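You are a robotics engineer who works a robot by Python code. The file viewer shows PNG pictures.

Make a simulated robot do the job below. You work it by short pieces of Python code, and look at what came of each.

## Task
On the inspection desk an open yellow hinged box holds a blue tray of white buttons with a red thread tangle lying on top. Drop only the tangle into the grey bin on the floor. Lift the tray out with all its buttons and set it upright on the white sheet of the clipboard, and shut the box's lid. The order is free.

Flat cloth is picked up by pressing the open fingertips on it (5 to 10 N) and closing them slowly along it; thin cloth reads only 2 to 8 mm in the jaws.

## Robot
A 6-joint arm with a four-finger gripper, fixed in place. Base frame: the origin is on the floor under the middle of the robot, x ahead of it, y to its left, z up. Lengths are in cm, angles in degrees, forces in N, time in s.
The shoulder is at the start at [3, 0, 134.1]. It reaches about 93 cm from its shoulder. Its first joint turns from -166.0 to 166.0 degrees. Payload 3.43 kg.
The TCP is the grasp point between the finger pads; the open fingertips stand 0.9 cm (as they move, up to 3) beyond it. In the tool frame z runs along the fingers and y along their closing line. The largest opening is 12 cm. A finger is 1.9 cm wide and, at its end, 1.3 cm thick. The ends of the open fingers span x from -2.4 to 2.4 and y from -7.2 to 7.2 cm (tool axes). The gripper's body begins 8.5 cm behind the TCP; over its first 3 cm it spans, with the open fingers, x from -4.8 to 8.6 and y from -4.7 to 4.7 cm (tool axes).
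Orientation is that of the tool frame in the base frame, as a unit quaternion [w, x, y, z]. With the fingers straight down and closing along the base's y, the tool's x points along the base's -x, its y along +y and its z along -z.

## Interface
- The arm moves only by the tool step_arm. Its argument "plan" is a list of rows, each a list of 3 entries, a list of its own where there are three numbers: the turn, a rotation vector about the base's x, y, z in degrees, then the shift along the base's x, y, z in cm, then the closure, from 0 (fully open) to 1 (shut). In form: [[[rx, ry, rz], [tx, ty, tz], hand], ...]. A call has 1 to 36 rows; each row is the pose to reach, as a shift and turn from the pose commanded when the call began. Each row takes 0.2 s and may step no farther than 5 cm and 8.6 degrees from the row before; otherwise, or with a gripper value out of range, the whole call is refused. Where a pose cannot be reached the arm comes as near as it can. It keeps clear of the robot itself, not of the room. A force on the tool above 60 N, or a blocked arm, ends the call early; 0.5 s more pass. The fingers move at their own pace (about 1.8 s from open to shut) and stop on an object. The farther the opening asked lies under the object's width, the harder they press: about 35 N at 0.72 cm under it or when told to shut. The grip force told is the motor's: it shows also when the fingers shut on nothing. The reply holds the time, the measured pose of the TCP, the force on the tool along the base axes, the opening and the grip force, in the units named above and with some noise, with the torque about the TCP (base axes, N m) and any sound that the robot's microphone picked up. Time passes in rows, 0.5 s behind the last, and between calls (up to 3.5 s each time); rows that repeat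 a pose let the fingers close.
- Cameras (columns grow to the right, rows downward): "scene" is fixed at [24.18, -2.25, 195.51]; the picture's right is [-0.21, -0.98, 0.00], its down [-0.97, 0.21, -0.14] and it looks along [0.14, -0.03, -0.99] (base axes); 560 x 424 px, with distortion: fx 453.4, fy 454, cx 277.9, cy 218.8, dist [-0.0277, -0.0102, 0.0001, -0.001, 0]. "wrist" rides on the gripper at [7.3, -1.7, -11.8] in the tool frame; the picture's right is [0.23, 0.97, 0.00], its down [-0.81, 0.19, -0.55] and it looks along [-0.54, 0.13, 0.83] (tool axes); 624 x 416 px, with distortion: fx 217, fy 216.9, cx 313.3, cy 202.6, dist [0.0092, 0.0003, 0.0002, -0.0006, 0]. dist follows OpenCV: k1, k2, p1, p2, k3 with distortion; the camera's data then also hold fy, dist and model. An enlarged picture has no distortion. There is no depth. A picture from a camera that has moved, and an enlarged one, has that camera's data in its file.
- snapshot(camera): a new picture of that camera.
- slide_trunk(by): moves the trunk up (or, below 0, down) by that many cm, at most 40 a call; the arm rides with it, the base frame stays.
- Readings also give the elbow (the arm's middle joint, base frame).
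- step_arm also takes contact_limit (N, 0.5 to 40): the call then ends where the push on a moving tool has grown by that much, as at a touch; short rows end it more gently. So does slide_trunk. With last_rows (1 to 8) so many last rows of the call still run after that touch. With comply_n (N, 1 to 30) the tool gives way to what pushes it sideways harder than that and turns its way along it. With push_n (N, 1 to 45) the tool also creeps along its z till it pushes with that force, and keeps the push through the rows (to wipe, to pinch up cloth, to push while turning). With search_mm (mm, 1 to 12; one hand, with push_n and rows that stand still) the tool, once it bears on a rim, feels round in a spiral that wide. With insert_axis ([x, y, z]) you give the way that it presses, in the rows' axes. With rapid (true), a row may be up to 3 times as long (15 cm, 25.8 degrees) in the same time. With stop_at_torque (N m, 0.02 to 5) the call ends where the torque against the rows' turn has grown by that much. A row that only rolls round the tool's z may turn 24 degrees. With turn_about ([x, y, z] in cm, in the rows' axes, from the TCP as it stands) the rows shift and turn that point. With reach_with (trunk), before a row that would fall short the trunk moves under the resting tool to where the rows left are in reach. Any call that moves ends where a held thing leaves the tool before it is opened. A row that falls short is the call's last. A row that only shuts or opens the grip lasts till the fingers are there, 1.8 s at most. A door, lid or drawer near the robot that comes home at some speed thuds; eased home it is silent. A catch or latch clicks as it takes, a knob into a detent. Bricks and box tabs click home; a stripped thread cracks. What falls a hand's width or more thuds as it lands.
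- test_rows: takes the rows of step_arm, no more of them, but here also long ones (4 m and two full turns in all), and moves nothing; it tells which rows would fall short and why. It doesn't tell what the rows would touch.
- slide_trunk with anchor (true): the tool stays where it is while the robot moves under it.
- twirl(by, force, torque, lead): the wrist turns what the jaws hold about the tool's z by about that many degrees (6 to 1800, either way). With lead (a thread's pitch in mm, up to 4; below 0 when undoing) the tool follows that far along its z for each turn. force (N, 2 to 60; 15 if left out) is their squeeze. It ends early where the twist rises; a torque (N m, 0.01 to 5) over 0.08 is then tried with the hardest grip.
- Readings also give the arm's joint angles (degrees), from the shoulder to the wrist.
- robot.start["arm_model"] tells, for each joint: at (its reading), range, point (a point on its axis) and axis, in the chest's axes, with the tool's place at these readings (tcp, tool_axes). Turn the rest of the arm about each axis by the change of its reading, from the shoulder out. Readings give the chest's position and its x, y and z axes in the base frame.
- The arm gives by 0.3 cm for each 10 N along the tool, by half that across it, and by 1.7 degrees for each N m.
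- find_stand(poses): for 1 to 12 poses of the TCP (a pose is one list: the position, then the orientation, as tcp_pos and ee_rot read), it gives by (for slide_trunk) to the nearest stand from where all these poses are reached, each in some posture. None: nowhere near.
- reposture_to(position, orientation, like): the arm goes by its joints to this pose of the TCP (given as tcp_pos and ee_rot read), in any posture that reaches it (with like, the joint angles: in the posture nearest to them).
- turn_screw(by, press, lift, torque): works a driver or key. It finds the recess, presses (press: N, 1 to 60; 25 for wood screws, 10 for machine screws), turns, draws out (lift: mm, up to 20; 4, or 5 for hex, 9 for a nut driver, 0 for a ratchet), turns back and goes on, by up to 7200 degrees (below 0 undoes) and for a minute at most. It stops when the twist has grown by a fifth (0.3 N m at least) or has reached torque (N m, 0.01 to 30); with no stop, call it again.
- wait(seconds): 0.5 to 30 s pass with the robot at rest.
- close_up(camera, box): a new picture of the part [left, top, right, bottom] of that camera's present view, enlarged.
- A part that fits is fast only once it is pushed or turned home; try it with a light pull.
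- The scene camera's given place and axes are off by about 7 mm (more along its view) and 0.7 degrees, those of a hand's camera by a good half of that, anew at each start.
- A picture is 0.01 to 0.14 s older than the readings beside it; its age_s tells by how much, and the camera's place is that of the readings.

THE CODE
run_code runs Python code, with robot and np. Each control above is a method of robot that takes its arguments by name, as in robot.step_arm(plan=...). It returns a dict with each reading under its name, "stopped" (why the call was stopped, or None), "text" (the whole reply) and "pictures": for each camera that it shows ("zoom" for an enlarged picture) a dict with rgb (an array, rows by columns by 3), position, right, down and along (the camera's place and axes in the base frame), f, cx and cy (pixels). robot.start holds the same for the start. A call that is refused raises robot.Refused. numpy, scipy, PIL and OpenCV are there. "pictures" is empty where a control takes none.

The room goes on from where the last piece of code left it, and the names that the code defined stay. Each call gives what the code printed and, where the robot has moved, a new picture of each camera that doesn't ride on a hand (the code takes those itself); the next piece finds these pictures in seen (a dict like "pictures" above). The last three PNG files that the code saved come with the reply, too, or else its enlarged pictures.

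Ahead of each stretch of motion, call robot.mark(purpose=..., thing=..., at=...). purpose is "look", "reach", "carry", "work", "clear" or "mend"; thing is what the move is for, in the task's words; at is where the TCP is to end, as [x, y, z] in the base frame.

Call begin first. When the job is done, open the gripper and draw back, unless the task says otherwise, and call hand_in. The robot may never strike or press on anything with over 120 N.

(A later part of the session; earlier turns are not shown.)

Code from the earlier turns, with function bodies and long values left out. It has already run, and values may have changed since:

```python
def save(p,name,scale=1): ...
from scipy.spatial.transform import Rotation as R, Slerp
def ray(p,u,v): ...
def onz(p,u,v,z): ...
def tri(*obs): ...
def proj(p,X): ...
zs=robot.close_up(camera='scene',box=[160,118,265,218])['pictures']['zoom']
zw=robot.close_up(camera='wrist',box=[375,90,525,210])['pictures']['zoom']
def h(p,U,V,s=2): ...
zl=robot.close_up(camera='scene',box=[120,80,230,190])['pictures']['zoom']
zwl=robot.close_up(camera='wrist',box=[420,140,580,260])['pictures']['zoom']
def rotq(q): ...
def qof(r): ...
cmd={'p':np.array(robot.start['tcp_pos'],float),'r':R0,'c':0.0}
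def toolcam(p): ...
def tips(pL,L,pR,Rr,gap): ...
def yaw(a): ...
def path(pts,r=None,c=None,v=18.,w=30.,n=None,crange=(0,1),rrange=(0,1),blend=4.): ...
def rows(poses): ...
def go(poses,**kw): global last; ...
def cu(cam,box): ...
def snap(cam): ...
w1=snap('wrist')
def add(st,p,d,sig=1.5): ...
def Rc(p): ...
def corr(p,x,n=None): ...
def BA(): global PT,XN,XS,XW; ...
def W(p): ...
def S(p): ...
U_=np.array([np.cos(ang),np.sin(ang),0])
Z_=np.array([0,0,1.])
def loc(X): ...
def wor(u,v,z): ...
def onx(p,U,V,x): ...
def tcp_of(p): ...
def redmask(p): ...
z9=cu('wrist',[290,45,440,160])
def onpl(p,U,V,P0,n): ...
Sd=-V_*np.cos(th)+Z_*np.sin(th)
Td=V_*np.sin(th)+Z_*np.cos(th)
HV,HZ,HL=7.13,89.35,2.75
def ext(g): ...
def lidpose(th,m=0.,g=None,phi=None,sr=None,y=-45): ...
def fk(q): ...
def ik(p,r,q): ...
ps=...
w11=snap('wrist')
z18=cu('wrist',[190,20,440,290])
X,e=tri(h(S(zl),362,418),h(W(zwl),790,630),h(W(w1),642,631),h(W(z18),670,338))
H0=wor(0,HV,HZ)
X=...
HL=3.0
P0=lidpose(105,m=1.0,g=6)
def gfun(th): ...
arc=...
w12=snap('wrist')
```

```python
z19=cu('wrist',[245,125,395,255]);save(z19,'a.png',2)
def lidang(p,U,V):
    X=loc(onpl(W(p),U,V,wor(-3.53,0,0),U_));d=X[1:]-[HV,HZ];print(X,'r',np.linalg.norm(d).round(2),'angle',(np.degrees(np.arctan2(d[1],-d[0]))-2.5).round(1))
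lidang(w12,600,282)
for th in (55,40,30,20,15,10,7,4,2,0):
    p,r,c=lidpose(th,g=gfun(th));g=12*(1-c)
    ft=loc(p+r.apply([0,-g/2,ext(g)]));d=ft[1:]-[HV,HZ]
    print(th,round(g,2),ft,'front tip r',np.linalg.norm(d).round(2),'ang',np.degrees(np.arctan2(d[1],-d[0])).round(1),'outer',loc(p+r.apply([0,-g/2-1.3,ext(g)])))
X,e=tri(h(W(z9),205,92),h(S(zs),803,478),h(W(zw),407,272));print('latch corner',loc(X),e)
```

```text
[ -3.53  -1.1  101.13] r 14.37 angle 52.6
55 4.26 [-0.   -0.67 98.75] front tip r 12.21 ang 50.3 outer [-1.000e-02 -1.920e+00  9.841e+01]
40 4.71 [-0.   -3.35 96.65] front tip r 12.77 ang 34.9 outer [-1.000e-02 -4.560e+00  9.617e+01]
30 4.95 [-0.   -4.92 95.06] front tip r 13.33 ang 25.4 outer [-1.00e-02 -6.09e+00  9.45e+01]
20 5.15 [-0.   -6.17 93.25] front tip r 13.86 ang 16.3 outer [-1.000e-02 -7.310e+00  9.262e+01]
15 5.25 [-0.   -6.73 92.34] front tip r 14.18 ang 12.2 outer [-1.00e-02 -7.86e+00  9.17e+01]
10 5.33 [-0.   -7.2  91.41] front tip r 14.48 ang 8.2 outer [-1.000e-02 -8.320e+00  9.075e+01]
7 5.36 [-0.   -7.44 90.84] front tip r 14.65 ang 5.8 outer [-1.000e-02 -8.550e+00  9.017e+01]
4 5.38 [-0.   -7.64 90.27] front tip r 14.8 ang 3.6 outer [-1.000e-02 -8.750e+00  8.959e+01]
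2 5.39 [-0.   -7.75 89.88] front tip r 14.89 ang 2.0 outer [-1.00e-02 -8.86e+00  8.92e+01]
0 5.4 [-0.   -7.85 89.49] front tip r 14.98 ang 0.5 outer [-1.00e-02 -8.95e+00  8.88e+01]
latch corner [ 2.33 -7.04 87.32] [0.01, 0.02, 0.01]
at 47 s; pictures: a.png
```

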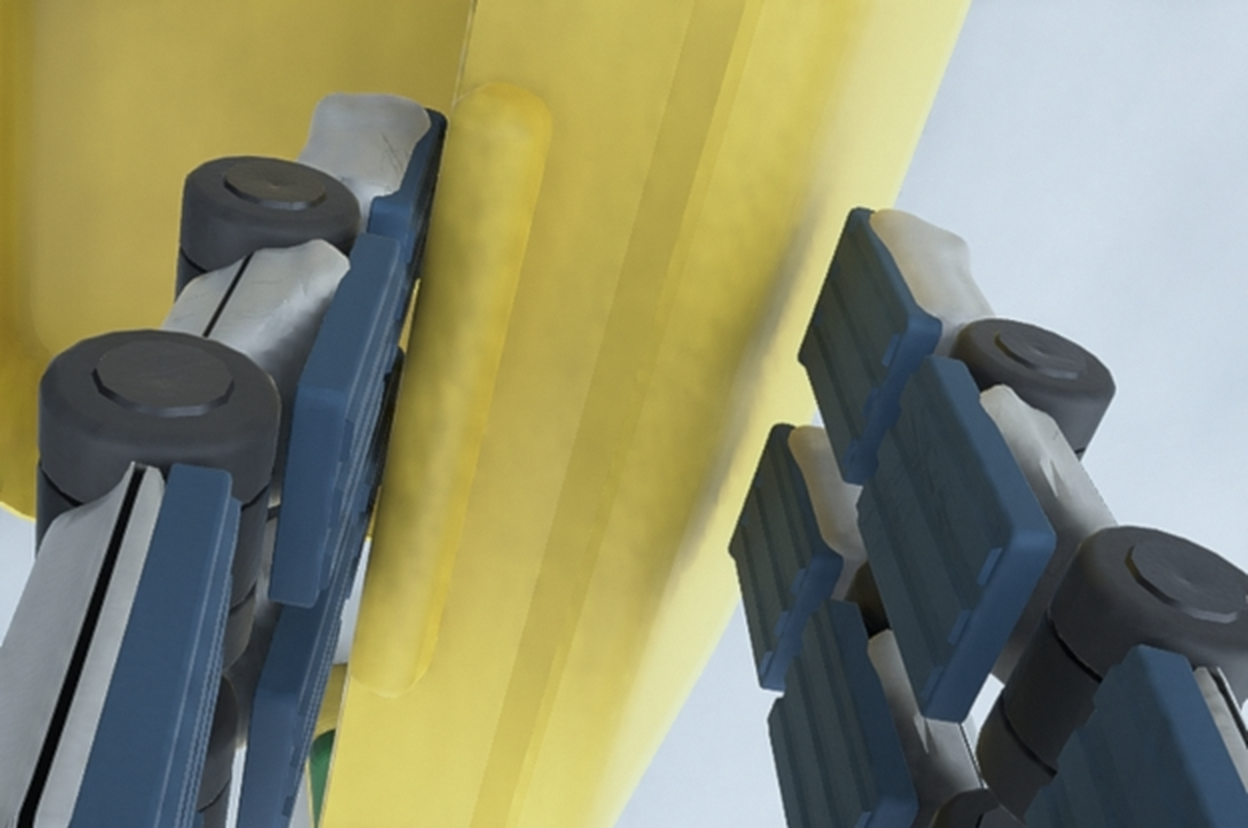

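```python
def frontpose(a,hh,phi,g):
    f=np.radians(phi);tip=np.array([HV-a,HZ+hh])
    c=tip+g/2*np.array([np.cos(f),np.sin(f)])-ext(g)*np.array([np.sin(f),-np.cos(f)])
    return wor(0,c[0],c[1]),R.from_rotvec(U_*phi,degrees=True)*yaw(-45),1-g/12
def lidrest(a,hh,phi):
    f=np.radians(phi);e=np.array([-np.cos(f),np.sin(f)]);b=np.array([np.sin(f),np.cos(f)])
    for th in np.arange(70,0,-.1):
        t=np.radians(th)
        for s,tt in ((14,0),(14.5,.4)):
            d=np.array([s*np.cos(t)-tt*np.sin(t),s*np.sin(t)+tt*np.cos(t)])-[a,hh]
            if d@e<0 and d@b>0: return th
    return 0
def needg(a,hh,phi,m=.45):
    t=np.radians(lidrest(a,hh,phi));f=np.radians(phi);n=np.array([-np.sin(t),np.cos(t)])
    return (HL+m-np.array([a,hh])@n)/(np.array([-np.cos(f),np.sin(f)])@n)
arc=[]
for an in [49.3,47.5,45,42,39,36,33,30,27,24,21,18,15,12,9.5,7.5,6,5]:
    r=np.interp(an,[5,20,50.3],[13.4,13.0,12.21]);phi=np.interp(an,[5,18,38,50.3],[33,30,21,15])
    a,hh=r*np.cos(np.radians(an)),r*np.sin(np.radians(an));g=max(4.26,needg(a,hh,phi))
    arc.append(frontpose(a,hh,phi,g));print(an,round(lidrest(a,hh,phi),1),round(g,2),loc(arc[-1][0]))
end=[]
for a,hh in [(13.45,.9),(13.6,.65),(13.8,.45),(14.0,.3),(14.25,.2),(14.55,.12),(14.9,.1)]:
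    end.append(frontpose(a,hh,33,g));print(round(lidrest(a,hh,33),1),round(needg(a,hh,33,0),2))
t=robot.test_rows(plan=rows(arc+end))['text'];print(t)
if t.startswith('every'):
    go(arc)
    save(snap('wrist'),'a.png',2)
    if not last['stopped']:
        go(end,contact_limit=5)
    w13=snap('wrist');save(w13,'b.png',2);save(cu('scene',[120,75,290,225]),'c.png',2)
```

```text
49.3 52.6 4.48 [ -0.     0.54 101.99]
47.5 50.9 4.53 [  0.    0.2 101.8]
45 48.4 4.58 [ -0.    -0.29 101.51]
42 45.5 4.66 [ -0.    -0.84 101.13]
39 42.5 4.73 [  0.    -1.37 100.72]
36 39.5 4.8 [ -0.    -1.88 100.29]
33 36.5 4.89 [-0.   -2.37 99.83]
30 33.5 4.98 [ 0.   -2.82 99.34]
27 30.5 5.08 [ 0.   -3.25 98.83]
24 27.5 5.19 [-0.   -3.64 98.29]
21 24.4 5.28 [-0.   -4.02 97.74]
18 21.3 5.38 [ 0.   -4.36 97.16]
15 18.4 5.6 [-0.   -4.57 96.57]
12 15.5 5.83 [ 0.   -4.74 95.97]
9.5 13.1 6.05 [-0.   -4.85 95.46]
7.5 11.1 6.23 [ 0.   -4.91 95.05]
6 9.6 6.37 [-0.   -4.95 94.73]
5 8.7 6.49 [-0.   -4.96 94.53]
7.3 5.9
5.7 5.92
4.0 5.84
2.4 5.67
0.6 5.33
0 5.29
0 5.32
every row is in reach
clock: 50.9
tcp_pos: [51.44, 4.71, 94.56]
ee_rot: [0.106, 0.368, 0.887, 0.259]
wrist_force: [-1.1, -0.1, -0.7]
torque: [-0.02, 0.04, 0.02]
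finger_gap: 6.32
finger_force: 0.6
joint angles: [6.9, 61.6, 0.0, 113.5, 121.3, 29.9, -82.0]
elbow: [35.34, -3.85, 147.3]
joints allow a turn about the tool's z of: [250.0, -90.0]
trunk travel left (down, up): [-25.2, 18.8]
chest position: [-0.02, 0.08, 134.16]
chest axes: [[1.0, 0.0, 0.0], [0.0, 1.0, 0.0001], [0.0, -0.0001, 1.0]]
clock: 52.7
tcp_pos: [50.35, 3.76, 93.53]
ee_rot: [0.107, 0.367, 0.886, 0.261]
wrist_force: [0.5, 1.2, 0.6]
torque: [0.02, 0.02, 0.05]
finger_gap: 6.32
finger_force: 0.1
joint angles: [8.7, 63.0, 0.0, 114.4, 122.8, 31.2, -85.8]
elbow: [35.99, -5.02, 146.97]
joints allow a turn about the tool's z of: [260.0, -80.0]
trunk travel left (down, up): [-25.2, 18.8]
chest position: [-0.03, 0.09, 134.16]
chest axes: [[1.0, 0.0, 0.0], [0.0, 1.0, 0.0], [0.0, 0.0, 1.0]]
heard: click
at 53 s; pictures: scene, a.png, b.png, c.png
```

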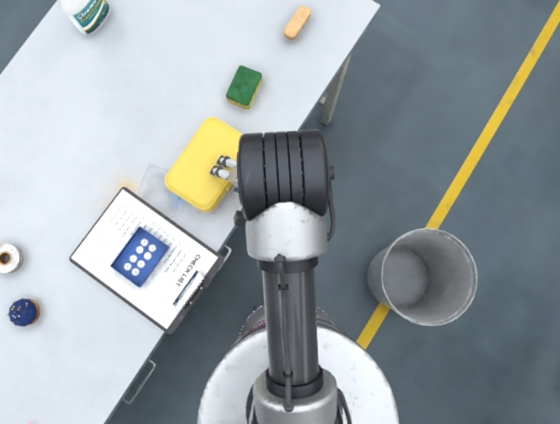

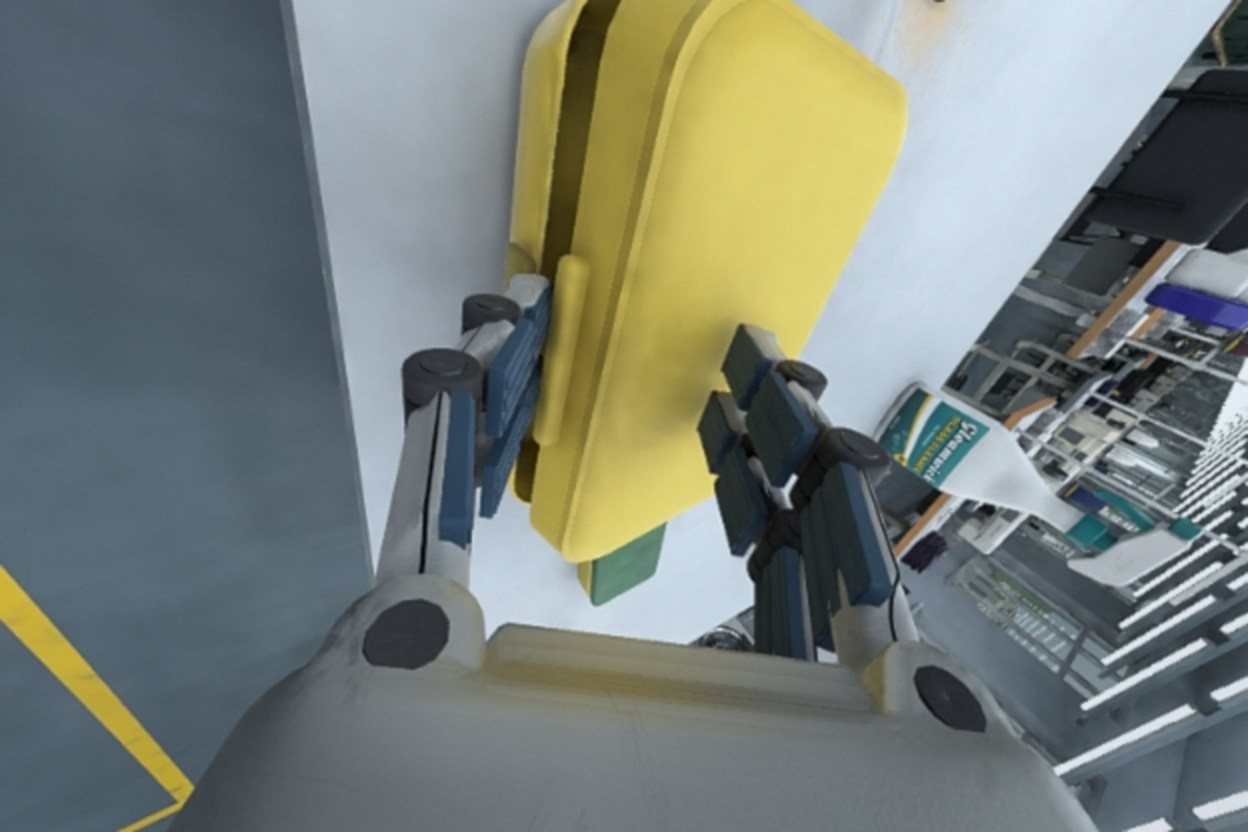

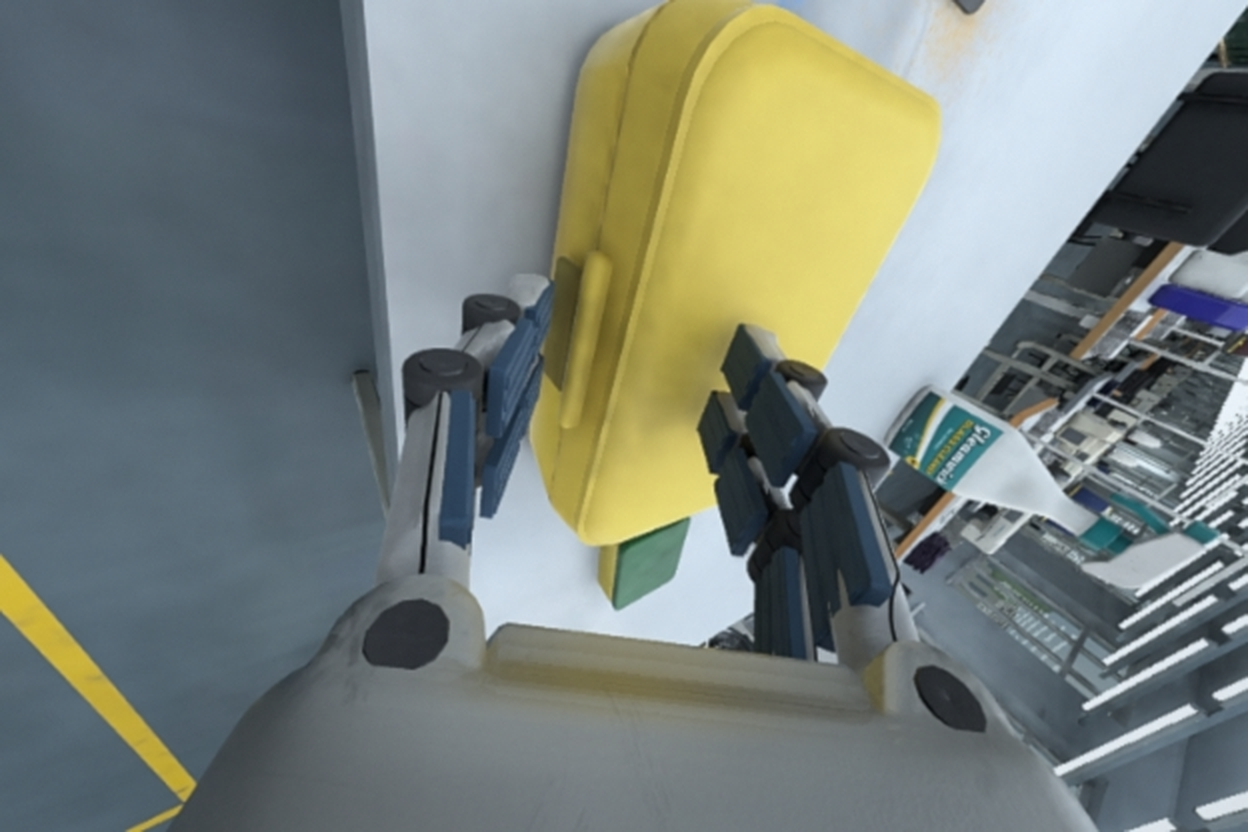

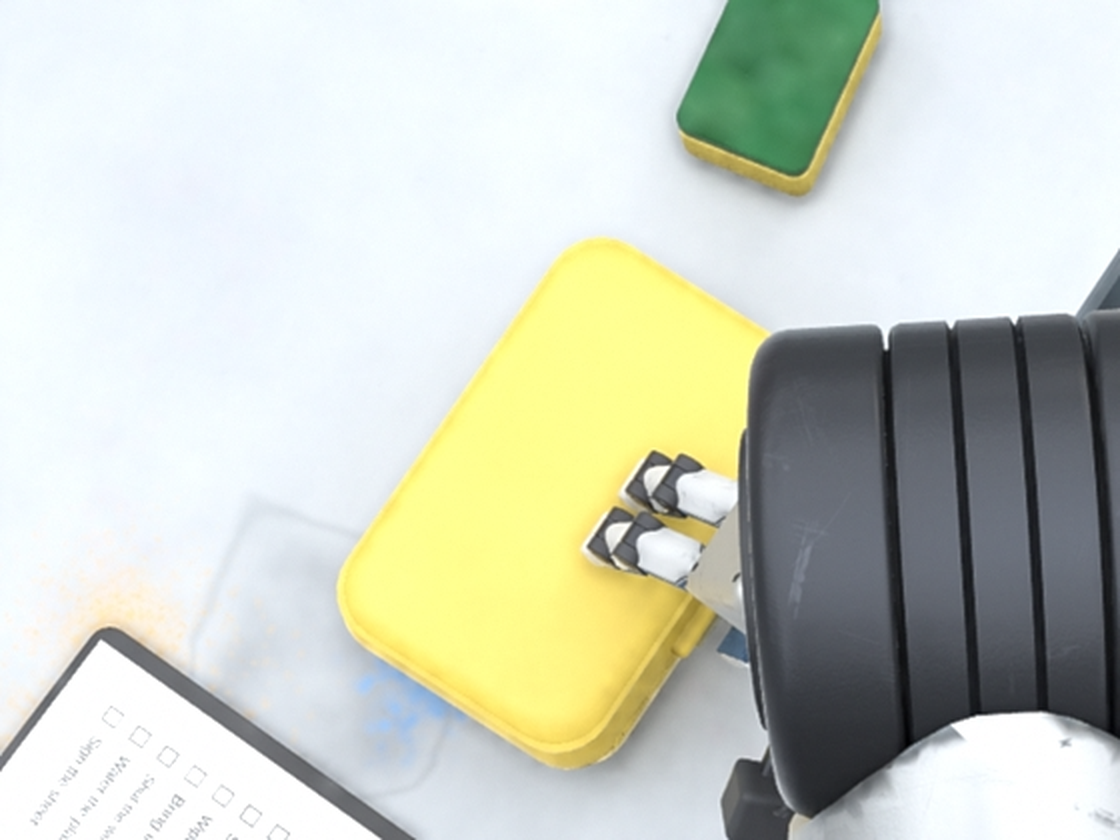

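```python
lidang(w13,597,251)
save(cu('wrist',[250,0,400,140]),'a.png',1.5)
back=-cmd['r'].apply([0,0,1])
p1=cmd['p']+back*5;p2=p1+back*8+U_*5+Z_*2
ps=path([p1,p2],c=0,v=14,crange=(.25,1))
t=robot.test_rows(plan=rows(ps))['text'];print(t)
if t.startswith('every'):
    robot.mark(purpose='clear',thing="box's lid",at=list(map(float,p2)))
    go(ps)
    save(cu('scene',[55,100,290,340]),'b.png',2);save(snap('wrist'),'c.png',2)
```

```text
[-3.53 -6.41 89.47] r 13.54 angle -2.0
every row is in reach
clock: 54.7
tcp_pos: [48.98, -4.9, 106.6]
ee_rot: [0.109, 0.369, 0.885, 0.262]
wrist_force: [0.1, -0.4, 0.7]
torque: [0.03, 0.03, 0.0]
finger_gap: 11.96
finger_force: 0.1
joint angles: [21.6, 42.4, 0.0, 121.7, 87.6, 30.0, -59.8]
elbow: [27.88, -9.68, 157.84]
joints allow a turn about the tool's z of: [230.0, -110.0]
trunk travel left (down, up): [-25.2, 18.8]
chest position: [-0.01, 0.08, 134.16]
chest axes: [[1.0, 0.0, -0.0001], [0.0, 1.0, 0.0001], [0.0001, -0.0001, 1.0]]
at 55 s; pictures: scene, a.png, b.png, c.png
```

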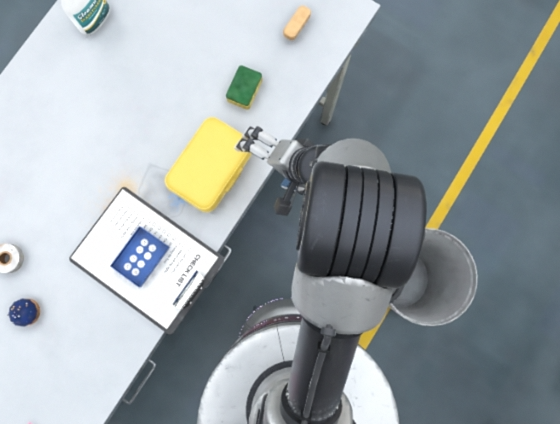

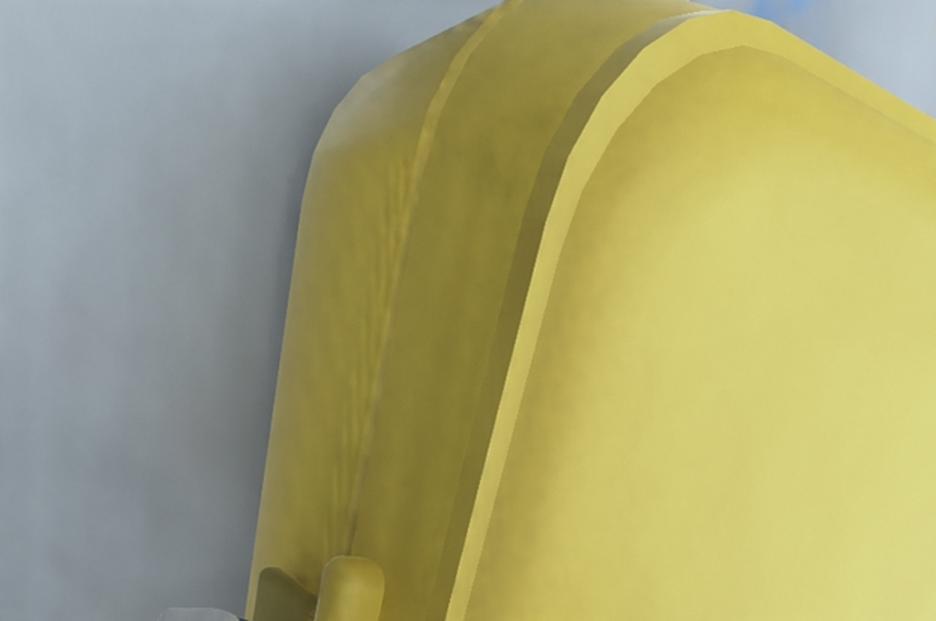

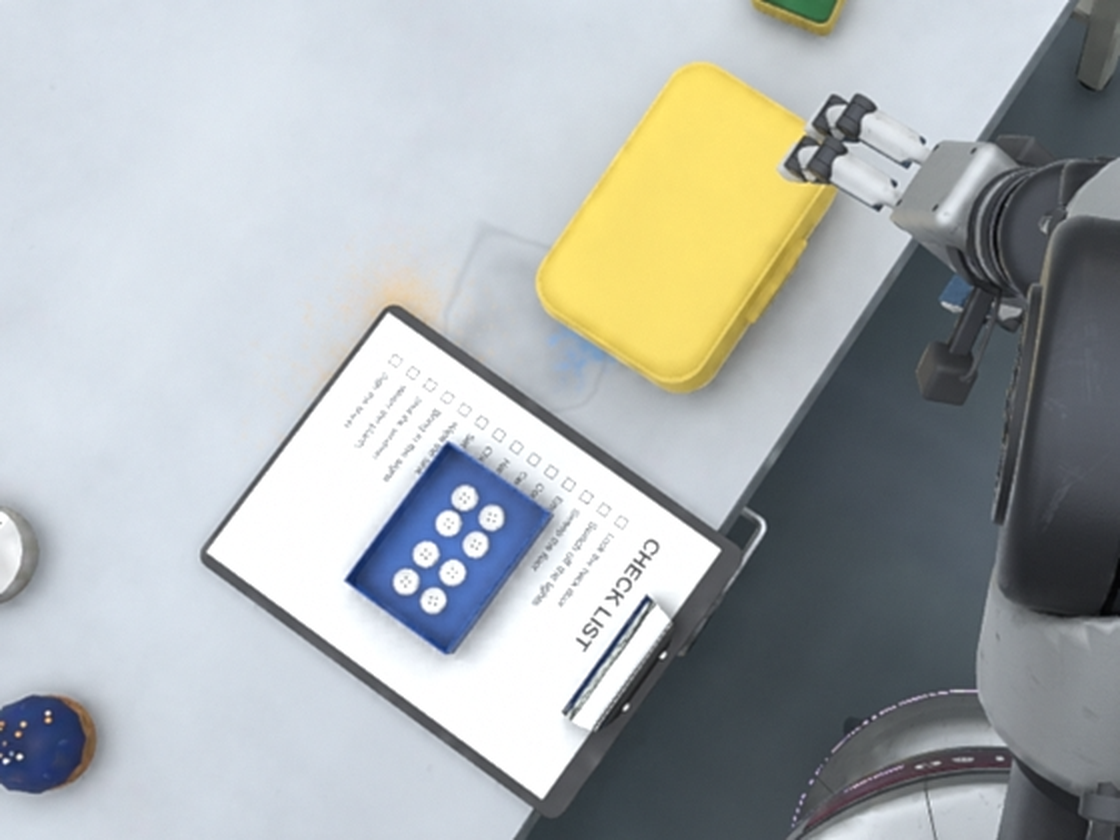

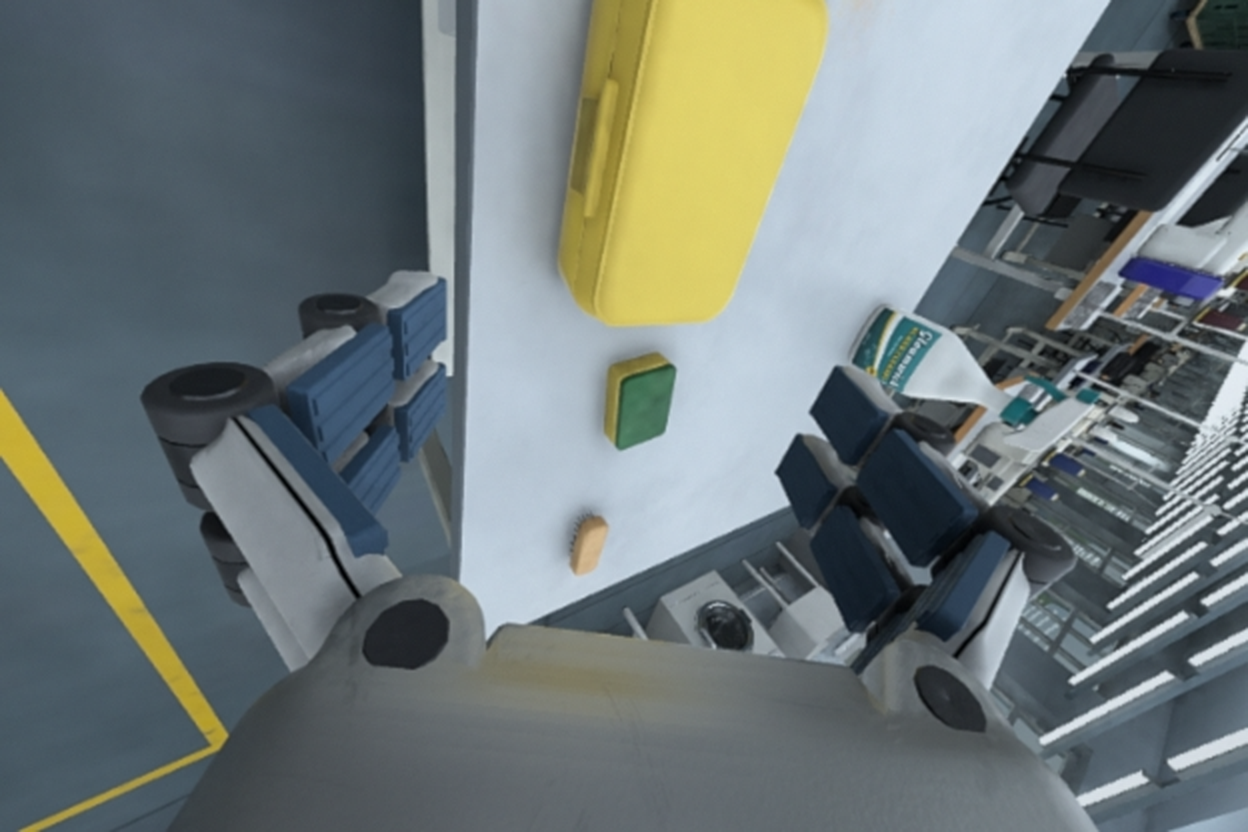

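Request:
hand_in()

```text
Handed in.
```

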